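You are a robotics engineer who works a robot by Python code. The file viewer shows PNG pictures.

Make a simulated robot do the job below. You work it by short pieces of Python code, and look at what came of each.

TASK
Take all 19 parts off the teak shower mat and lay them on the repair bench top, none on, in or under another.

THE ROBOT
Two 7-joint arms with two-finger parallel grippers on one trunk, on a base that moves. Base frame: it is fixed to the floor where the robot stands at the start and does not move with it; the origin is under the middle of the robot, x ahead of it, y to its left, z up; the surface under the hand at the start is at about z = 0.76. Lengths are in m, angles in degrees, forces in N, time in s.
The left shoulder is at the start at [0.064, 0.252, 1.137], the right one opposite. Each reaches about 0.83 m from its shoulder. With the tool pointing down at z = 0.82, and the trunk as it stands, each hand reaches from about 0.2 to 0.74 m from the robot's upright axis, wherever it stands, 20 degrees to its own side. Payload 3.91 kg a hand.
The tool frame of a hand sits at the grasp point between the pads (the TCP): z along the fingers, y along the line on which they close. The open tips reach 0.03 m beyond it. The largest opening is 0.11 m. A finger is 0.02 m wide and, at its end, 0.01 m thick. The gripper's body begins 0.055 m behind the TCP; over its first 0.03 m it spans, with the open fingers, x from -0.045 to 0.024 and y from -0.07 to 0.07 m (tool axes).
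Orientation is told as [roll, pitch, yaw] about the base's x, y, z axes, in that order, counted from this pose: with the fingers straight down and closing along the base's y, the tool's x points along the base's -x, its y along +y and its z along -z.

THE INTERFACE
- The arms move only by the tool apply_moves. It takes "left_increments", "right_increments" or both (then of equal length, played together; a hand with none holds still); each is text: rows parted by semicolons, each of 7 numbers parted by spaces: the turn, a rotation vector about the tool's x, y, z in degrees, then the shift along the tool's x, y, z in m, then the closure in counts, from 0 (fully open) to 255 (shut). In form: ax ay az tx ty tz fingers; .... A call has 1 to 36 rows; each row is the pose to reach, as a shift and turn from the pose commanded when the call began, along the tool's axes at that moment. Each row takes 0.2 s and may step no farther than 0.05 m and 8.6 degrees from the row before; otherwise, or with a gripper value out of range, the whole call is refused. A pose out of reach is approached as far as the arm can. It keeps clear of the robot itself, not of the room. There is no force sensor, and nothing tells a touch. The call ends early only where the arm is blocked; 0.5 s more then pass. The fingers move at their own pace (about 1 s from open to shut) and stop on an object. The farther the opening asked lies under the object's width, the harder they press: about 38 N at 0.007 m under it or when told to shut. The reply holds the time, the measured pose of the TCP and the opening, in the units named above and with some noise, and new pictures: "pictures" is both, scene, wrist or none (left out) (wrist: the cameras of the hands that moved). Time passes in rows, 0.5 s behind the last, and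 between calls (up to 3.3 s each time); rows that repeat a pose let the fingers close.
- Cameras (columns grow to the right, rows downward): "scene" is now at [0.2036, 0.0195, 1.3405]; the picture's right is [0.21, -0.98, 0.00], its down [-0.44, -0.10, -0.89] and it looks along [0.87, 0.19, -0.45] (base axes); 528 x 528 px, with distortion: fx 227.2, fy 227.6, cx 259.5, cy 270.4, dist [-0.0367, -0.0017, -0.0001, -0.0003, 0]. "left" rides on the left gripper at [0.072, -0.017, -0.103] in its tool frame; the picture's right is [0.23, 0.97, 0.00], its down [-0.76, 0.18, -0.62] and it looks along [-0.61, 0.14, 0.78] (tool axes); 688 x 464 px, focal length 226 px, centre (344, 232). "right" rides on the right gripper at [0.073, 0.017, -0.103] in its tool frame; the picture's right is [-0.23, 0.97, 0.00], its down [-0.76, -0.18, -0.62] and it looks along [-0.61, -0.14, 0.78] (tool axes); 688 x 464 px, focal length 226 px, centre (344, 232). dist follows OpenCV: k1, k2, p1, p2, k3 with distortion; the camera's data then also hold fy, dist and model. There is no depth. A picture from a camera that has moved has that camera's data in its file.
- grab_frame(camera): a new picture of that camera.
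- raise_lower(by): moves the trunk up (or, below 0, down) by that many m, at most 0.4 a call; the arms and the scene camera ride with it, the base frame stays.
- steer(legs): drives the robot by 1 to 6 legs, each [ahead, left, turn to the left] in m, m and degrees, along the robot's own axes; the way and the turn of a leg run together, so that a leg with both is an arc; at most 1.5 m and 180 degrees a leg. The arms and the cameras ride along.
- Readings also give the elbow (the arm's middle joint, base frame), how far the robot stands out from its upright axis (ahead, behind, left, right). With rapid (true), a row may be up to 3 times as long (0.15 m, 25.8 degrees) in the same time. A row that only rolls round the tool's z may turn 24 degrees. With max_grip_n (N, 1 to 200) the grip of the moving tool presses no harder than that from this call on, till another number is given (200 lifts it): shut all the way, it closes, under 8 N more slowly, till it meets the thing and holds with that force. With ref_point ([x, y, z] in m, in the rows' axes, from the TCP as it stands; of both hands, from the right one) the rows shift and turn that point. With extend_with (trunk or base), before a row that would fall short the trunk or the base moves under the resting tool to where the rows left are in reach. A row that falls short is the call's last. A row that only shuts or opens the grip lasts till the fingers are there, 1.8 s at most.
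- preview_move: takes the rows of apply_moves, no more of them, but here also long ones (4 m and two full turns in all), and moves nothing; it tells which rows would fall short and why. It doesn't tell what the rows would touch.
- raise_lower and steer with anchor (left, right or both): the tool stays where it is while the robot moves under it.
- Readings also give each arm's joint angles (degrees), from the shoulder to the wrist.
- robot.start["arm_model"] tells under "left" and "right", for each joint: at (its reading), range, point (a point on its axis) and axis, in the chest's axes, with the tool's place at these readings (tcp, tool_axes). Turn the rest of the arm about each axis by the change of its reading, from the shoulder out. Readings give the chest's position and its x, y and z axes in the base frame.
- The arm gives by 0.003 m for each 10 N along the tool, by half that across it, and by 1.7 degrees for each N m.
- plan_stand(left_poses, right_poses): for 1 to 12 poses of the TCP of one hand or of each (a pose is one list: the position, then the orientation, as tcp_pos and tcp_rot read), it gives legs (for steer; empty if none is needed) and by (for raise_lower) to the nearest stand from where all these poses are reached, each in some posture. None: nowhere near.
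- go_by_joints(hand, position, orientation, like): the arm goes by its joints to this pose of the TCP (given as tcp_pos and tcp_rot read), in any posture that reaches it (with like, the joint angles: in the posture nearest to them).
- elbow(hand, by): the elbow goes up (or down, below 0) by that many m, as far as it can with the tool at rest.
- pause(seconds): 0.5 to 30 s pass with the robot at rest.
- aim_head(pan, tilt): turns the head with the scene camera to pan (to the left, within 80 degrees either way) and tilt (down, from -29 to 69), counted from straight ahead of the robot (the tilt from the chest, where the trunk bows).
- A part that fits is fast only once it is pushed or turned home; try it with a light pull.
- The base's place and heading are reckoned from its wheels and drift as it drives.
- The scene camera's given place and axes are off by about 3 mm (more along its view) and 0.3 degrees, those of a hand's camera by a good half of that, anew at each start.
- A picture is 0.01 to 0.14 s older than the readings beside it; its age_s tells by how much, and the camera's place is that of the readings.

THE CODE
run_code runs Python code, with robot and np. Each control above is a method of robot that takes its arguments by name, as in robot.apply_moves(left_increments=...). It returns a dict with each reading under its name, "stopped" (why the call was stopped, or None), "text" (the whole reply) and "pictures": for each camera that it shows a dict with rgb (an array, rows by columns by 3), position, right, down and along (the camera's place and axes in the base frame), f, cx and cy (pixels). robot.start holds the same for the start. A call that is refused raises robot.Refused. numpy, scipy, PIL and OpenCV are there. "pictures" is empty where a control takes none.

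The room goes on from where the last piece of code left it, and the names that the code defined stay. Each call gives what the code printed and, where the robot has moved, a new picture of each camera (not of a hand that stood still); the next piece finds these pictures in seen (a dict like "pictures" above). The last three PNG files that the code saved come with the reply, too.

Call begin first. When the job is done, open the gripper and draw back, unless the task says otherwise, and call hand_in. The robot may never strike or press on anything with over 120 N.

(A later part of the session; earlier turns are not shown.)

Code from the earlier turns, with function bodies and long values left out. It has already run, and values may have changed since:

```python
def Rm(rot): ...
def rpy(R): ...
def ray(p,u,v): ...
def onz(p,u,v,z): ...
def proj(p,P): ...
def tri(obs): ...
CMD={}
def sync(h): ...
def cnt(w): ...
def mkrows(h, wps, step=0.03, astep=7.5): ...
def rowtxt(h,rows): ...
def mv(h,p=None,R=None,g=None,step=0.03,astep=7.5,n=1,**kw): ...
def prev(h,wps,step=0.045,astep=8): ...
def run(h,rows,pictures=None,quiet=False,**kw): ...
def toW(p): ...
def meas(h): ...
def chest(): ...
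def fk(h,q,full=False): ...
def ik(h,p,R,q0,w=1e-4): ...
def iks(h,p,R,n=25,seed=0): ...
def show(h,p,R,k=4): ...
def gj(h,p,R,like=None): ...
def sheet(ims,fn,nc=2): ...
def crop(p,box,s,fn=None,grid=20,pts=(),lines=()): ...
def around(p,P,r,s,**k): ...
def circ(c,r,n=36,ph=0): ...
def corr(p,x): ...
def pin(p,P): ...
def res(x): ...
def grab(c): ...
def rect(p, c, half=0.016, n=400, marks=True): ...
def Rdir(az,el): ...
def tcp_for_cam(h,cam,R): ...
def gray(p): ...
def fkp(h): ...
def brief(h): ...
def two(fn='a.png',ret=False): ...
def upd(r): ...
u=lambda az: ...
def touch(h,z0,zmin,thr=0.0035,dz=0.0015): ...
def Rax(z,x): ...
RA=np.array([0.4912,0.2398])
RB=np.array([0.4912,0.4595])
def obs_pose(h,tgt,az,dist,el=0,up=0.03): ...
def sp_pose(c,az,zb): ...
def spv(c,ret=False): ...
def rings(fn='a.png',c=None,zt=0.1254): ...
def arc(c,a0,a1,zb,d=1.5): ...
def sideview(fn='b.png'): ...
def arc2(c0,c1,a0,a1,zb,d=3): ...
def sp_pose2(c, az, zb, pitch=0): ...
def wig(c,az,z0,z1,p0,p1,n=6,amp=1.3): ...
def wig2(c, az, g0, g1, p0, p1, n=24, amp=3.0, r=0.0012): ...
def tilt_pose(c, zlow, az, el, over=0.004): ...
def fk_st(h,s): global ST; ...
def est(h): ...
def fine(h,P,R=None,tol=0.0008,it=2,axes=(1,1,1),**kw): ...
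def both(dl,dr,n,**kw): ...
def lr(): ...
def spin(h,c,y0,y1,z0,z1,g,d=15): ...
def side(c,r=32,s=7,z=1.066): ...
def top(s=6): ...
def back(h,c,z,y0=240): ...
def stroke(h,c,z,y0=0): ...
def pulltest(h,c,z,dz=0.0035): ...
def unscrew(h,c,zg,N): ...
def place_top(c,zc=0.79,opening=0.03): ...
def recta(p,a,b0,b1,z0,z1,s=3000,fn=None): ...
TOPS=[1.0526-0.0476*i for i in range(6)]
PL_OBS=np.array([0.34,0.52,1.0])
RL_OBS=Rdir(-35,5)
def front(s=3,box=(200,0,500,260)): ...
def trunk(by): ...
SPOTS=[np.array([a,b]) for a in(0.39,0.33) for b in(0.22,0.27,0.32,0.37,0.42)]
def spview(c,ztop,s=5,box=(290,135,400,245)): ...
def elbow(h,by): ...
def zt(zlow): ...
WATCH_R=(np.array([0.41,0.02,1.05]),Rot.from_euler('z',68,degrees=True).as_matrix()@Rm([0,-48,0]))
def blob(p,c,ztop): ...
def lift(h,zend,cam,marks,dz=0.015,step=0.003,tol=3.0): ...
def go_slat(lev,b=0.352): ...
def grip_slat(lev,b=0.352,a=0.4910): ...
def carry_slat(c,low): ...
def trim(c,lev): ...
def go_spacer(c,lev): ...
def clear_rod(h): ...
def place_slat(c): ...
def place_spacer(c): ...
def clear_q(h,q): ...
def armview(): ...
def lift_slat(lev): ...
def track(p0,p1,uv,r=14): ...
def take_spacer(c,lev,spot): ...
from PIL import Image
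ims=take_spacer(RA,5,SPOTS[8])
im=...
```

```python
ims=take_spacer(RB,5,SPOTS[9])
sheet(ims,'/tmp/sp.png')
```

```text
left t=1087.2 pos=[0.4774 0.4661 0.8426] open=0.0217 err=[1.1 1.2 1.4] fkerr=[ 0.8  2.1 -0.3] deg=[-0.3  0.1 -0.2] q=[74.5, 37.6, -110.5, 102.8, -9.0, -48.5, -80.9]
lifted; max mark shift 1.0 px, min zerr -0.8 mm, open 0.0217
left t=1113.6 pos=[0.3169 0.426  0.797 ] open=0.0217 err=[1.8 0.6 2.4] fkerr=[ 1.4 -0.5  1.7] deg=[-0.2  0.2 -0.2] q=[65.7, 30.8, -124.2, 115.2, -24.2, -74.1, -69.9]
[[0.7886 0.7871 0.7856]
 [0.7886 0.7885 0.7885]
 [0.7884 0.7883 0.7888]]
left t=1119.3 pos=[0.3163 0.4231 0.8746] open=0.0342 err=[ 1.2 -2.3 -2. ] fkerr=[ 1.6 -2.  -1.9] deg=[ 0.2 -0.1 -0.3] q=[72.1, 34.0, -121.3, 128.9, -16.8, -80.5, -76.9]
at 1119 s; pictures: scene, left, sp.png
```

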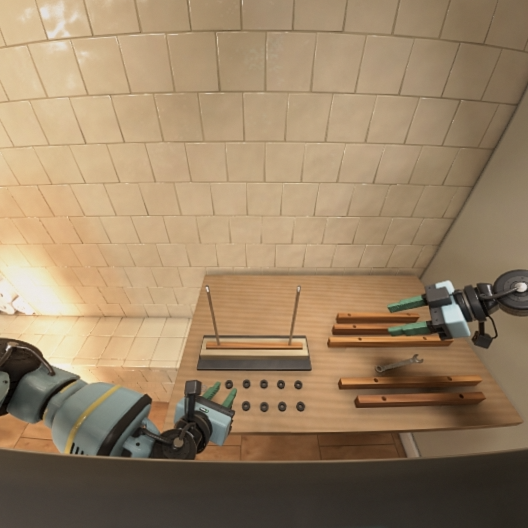

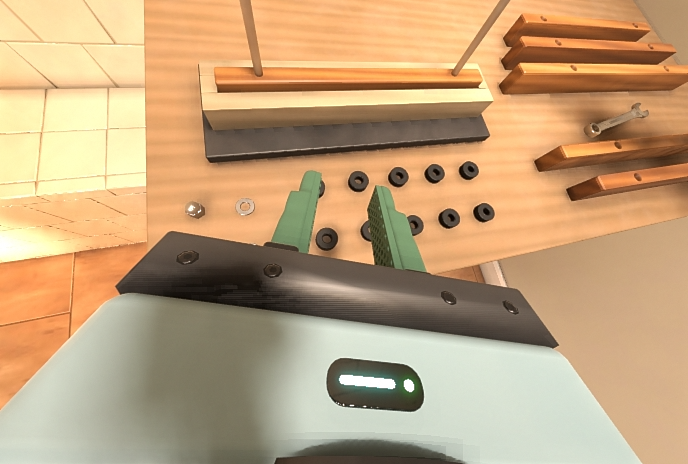

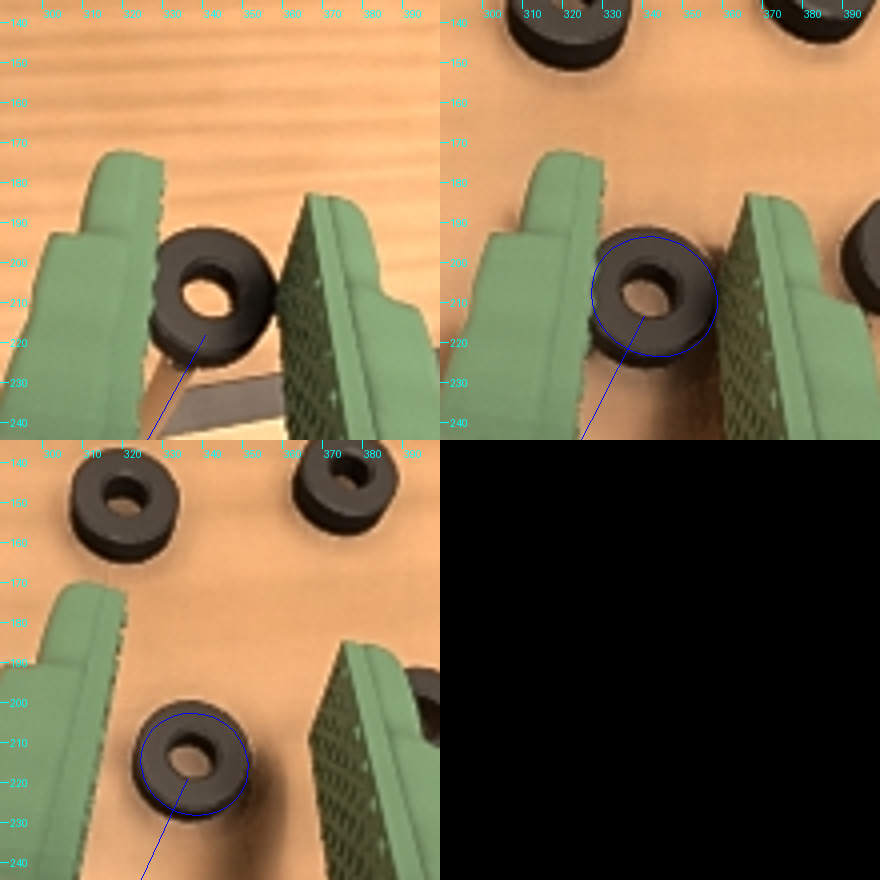

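```python
mv('left',CMD['left'][0]+[0,0.02,0.07],step=0.025)
mv('left',PL_OBS,RL_OBS,0)
mv('right',g=0)
s=grab('scene')
Image.fromarray(s['rgb'][260:450,150:528]).resize((1890,950),Image.LANCZOS).save('/tmp/s.png')
```

```text
left t=1120.4 pos=[0.3177 0.4441 0.9431] open=0.0342 err=[ 2.6 -1.3 -3.5] fkerr=[ 3.  -0.2 -1.7] deg=[ 0.3 -0.1 -0.2] q=[80.0, 40.1, -118.8, 141.0, -9.5, -83.4, -81.1]
left t=1121.9 pos=[0.3402 0.5185 0.999 ] open=0.1098 err=[ 0.2 -1.5 -1. ] fkerr=[ 0.7 -0.7 -1.4] deg=[-0.   0.  -0.1] q=[77.9, 67.7, -122.0, 136.2, -65.3, -50.9, -59.8]
right t=1122.6 pos=[0.4086 0.0186 1.0479] open=0.1101 err=[-1.4 -1.4 -2.1] fkerr=[ 0.   0.2 -0.5] deg=[ 0.1 -0.1 -0.1] q=[96.5, 81.6, -97.1, 111.5, -55.3, 45.3, 122.5]
at 1123 s; pictures: scene, right, left, s.png
```

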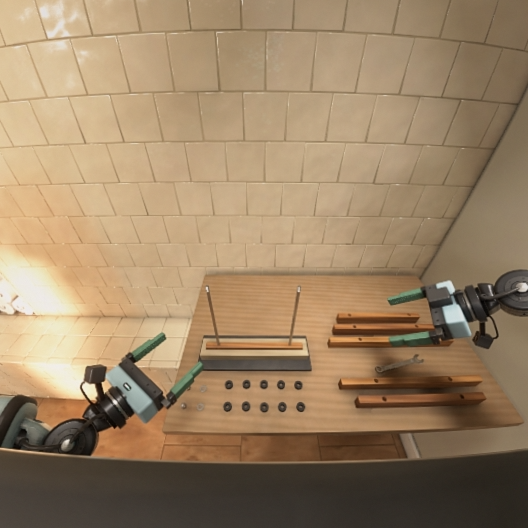

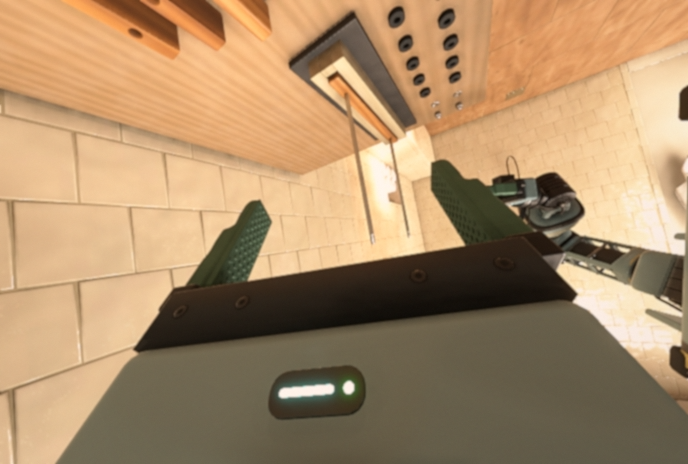

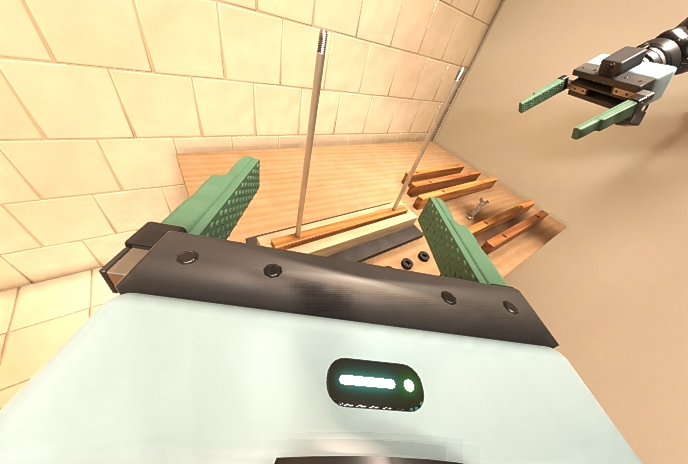

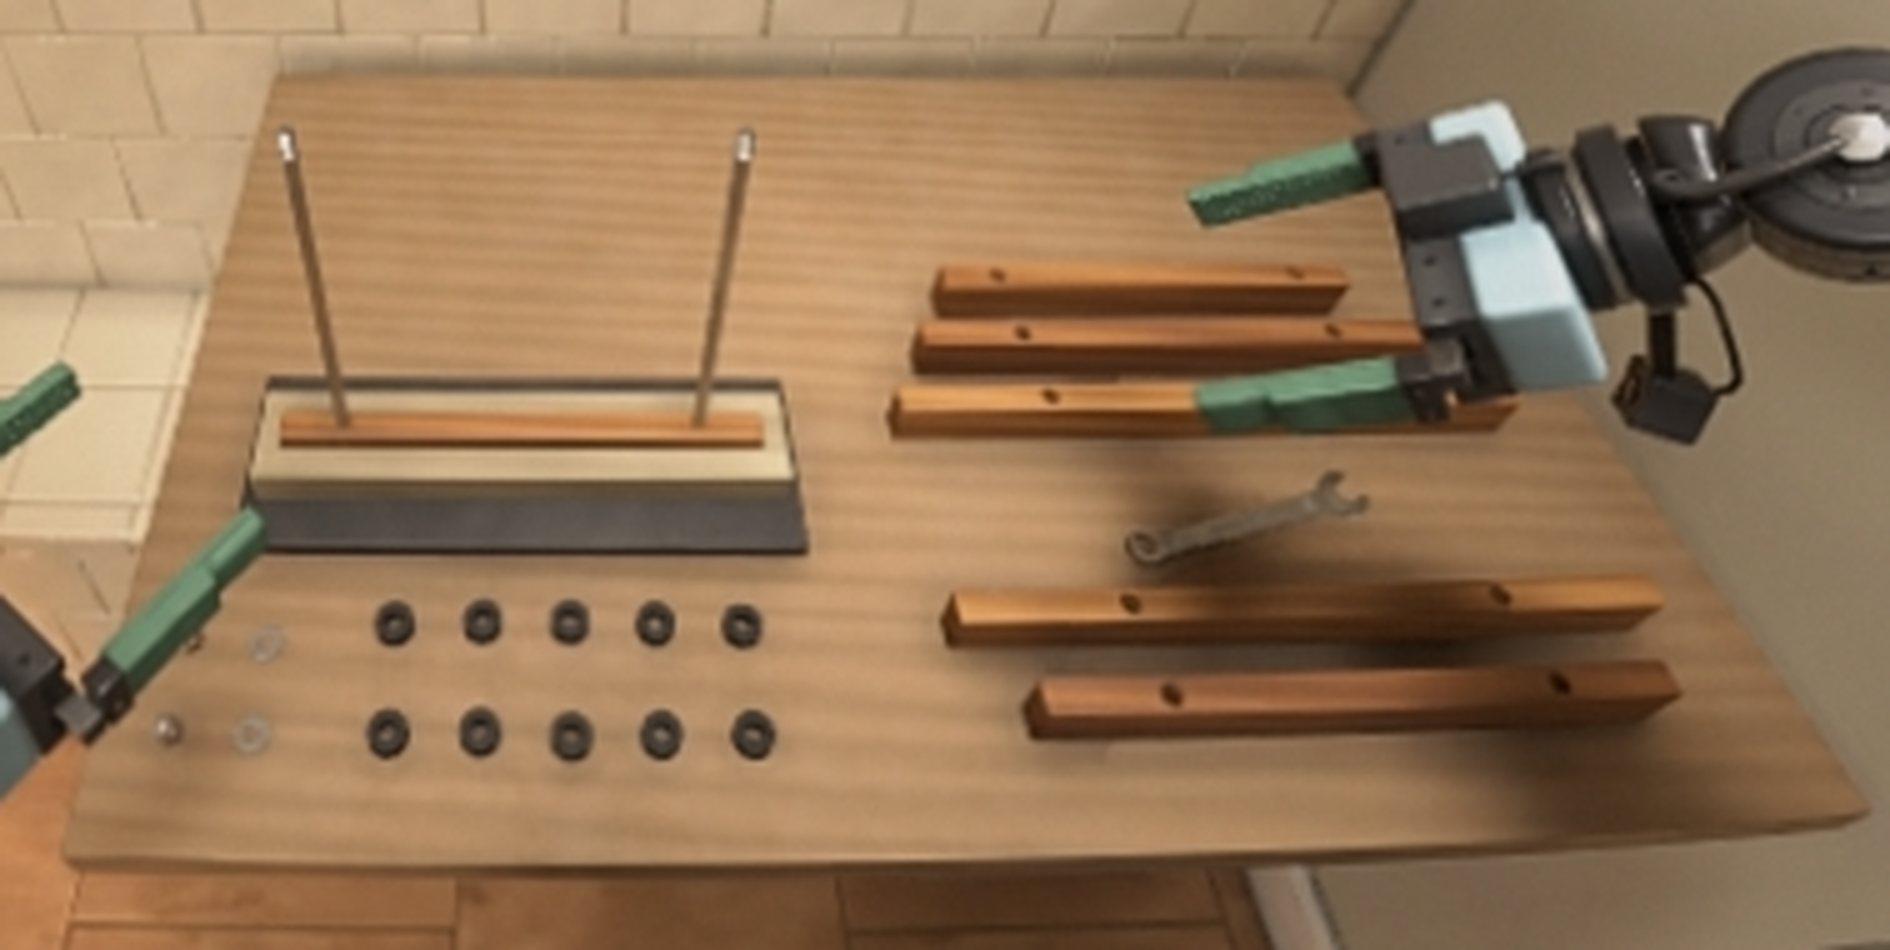

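```python
mv('left',CMD['left'][0]+[0.0,0.03,0.06],step=0.02)
mv('right',CMD['right'][0]+[0.0,0.0,0.06],step=0.02)
r=robot.pause(seconds=2)
s=grab('scene')
Image.fromarray(s['rgb'][260:450,150:528]).resize((1890,950),Image.LANCZOS).save('/tmp/s.png')
Image.fromarray(s['rgb'][365:425,165:315]).resize((1500,600),Image.LANCZOS).save('/tmp/s2.png')
```

```text
left t=1123.8 pos=[0.3409 0.5485 1.0588] open=0.1098 err=[ 0.9 -1.5 -1.2] fkerr=[ 1.2  1.  -0.8] deg=[-0.1 -0.1  0. ] q=[84.9, 80.7, -118.3, 143.7, -59.6, -39.6, -60.8]
right t=1124.9 pos=[0.4104 0.0188 1.1083] open=0.1101 err=[ 0.4 -1.2 -1.7] fkerr=[ 0.6  0.6 -0.6] deg=[ 0.  0. -0.] q=[101.4, 82.6, -91.9, 112.8, -55.7, 52.6, 129.6]
at 1127 s; pictures: scene, right, left, s.png, s2.png
```

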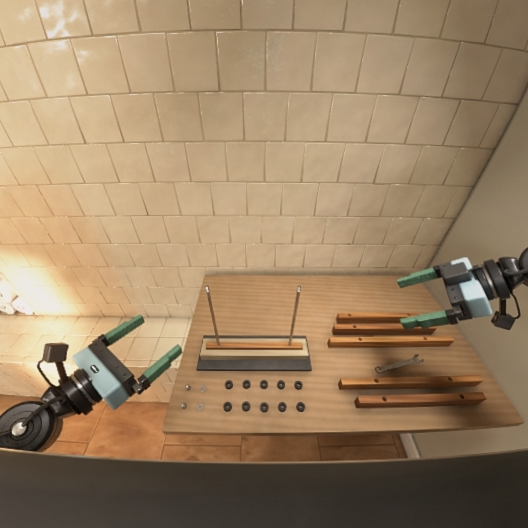

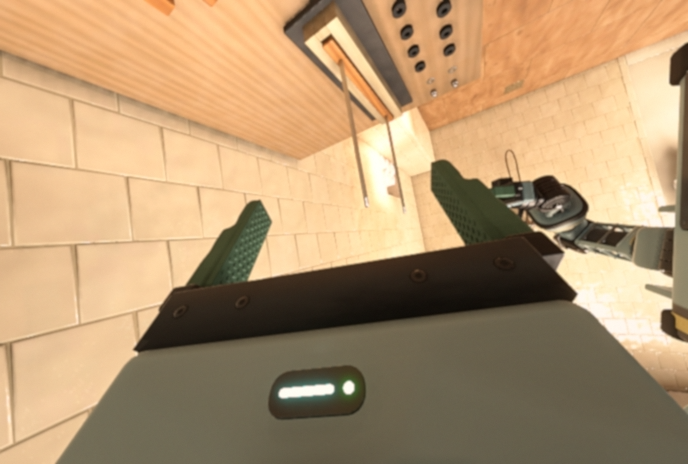

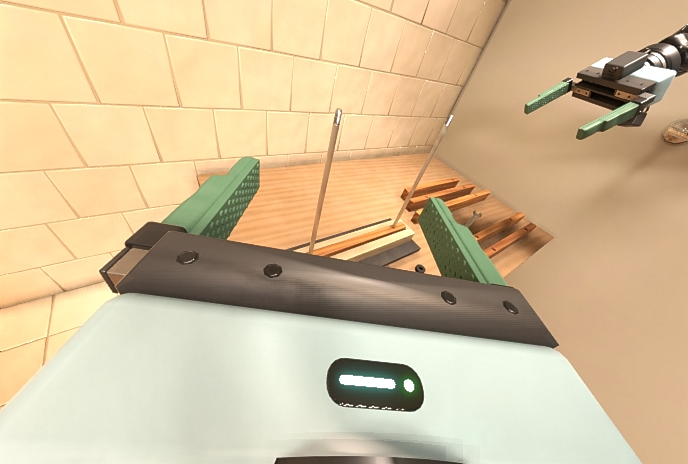

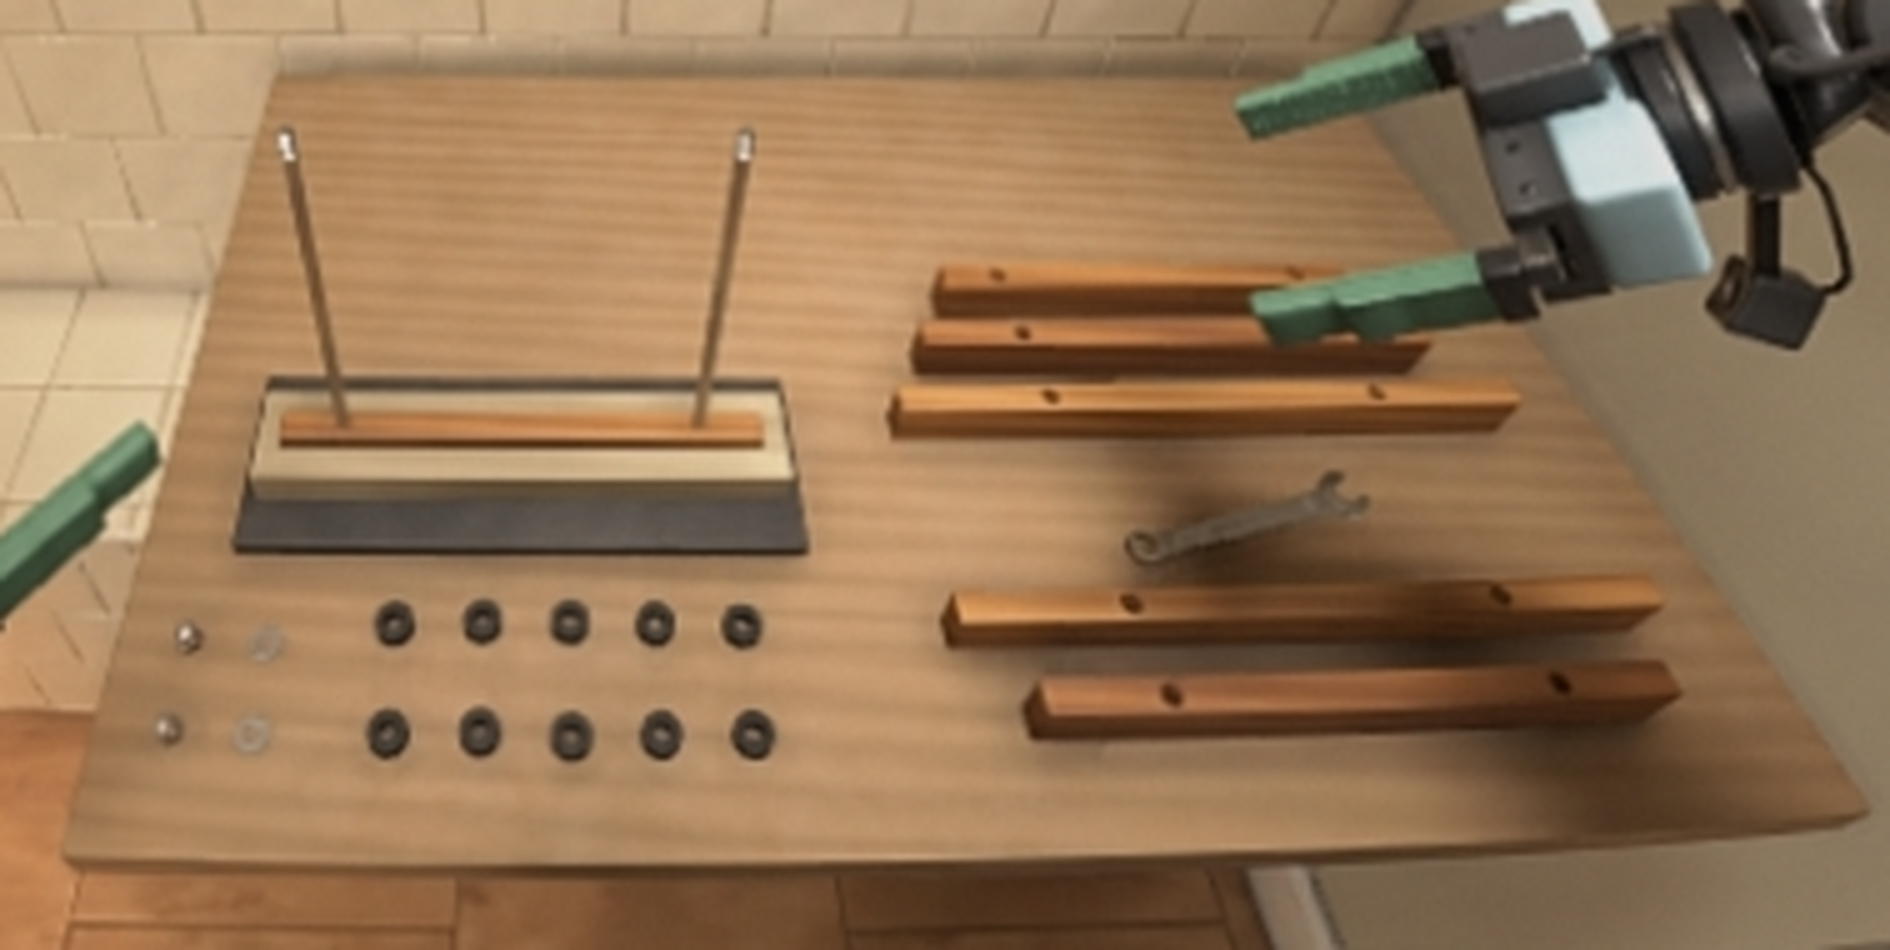

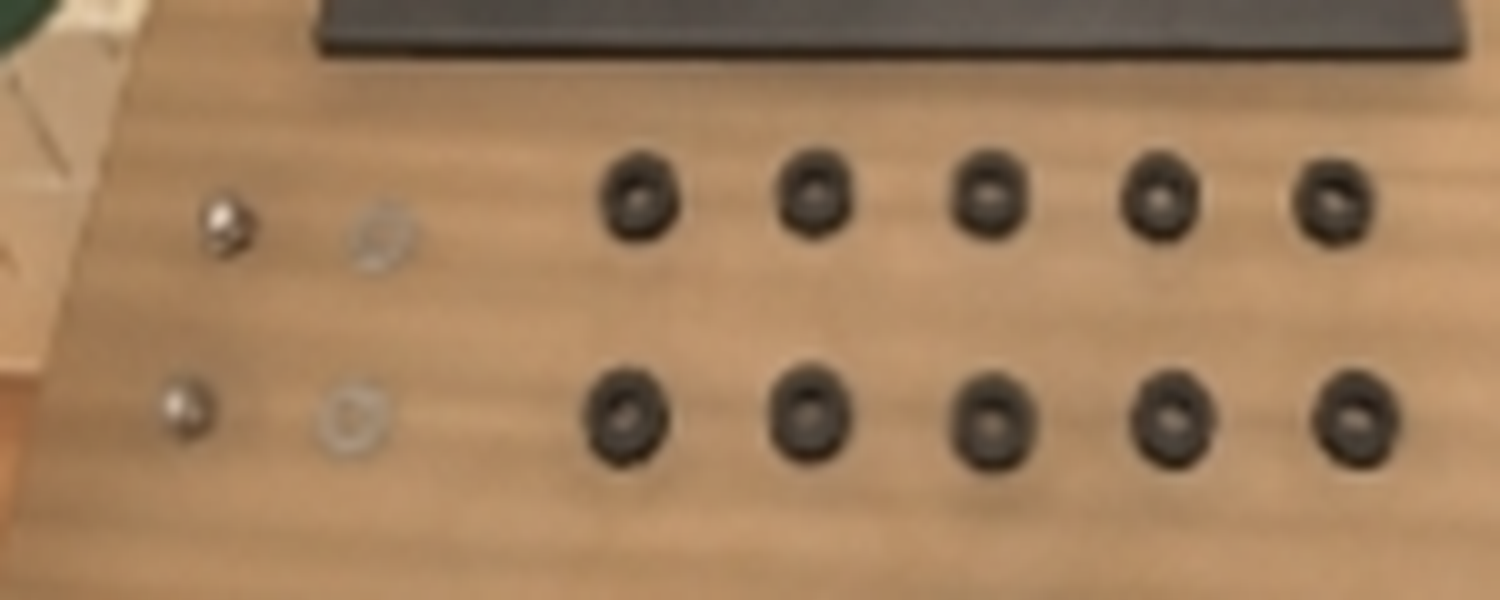

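Request:
hand_in()

```text
Handed in.
```

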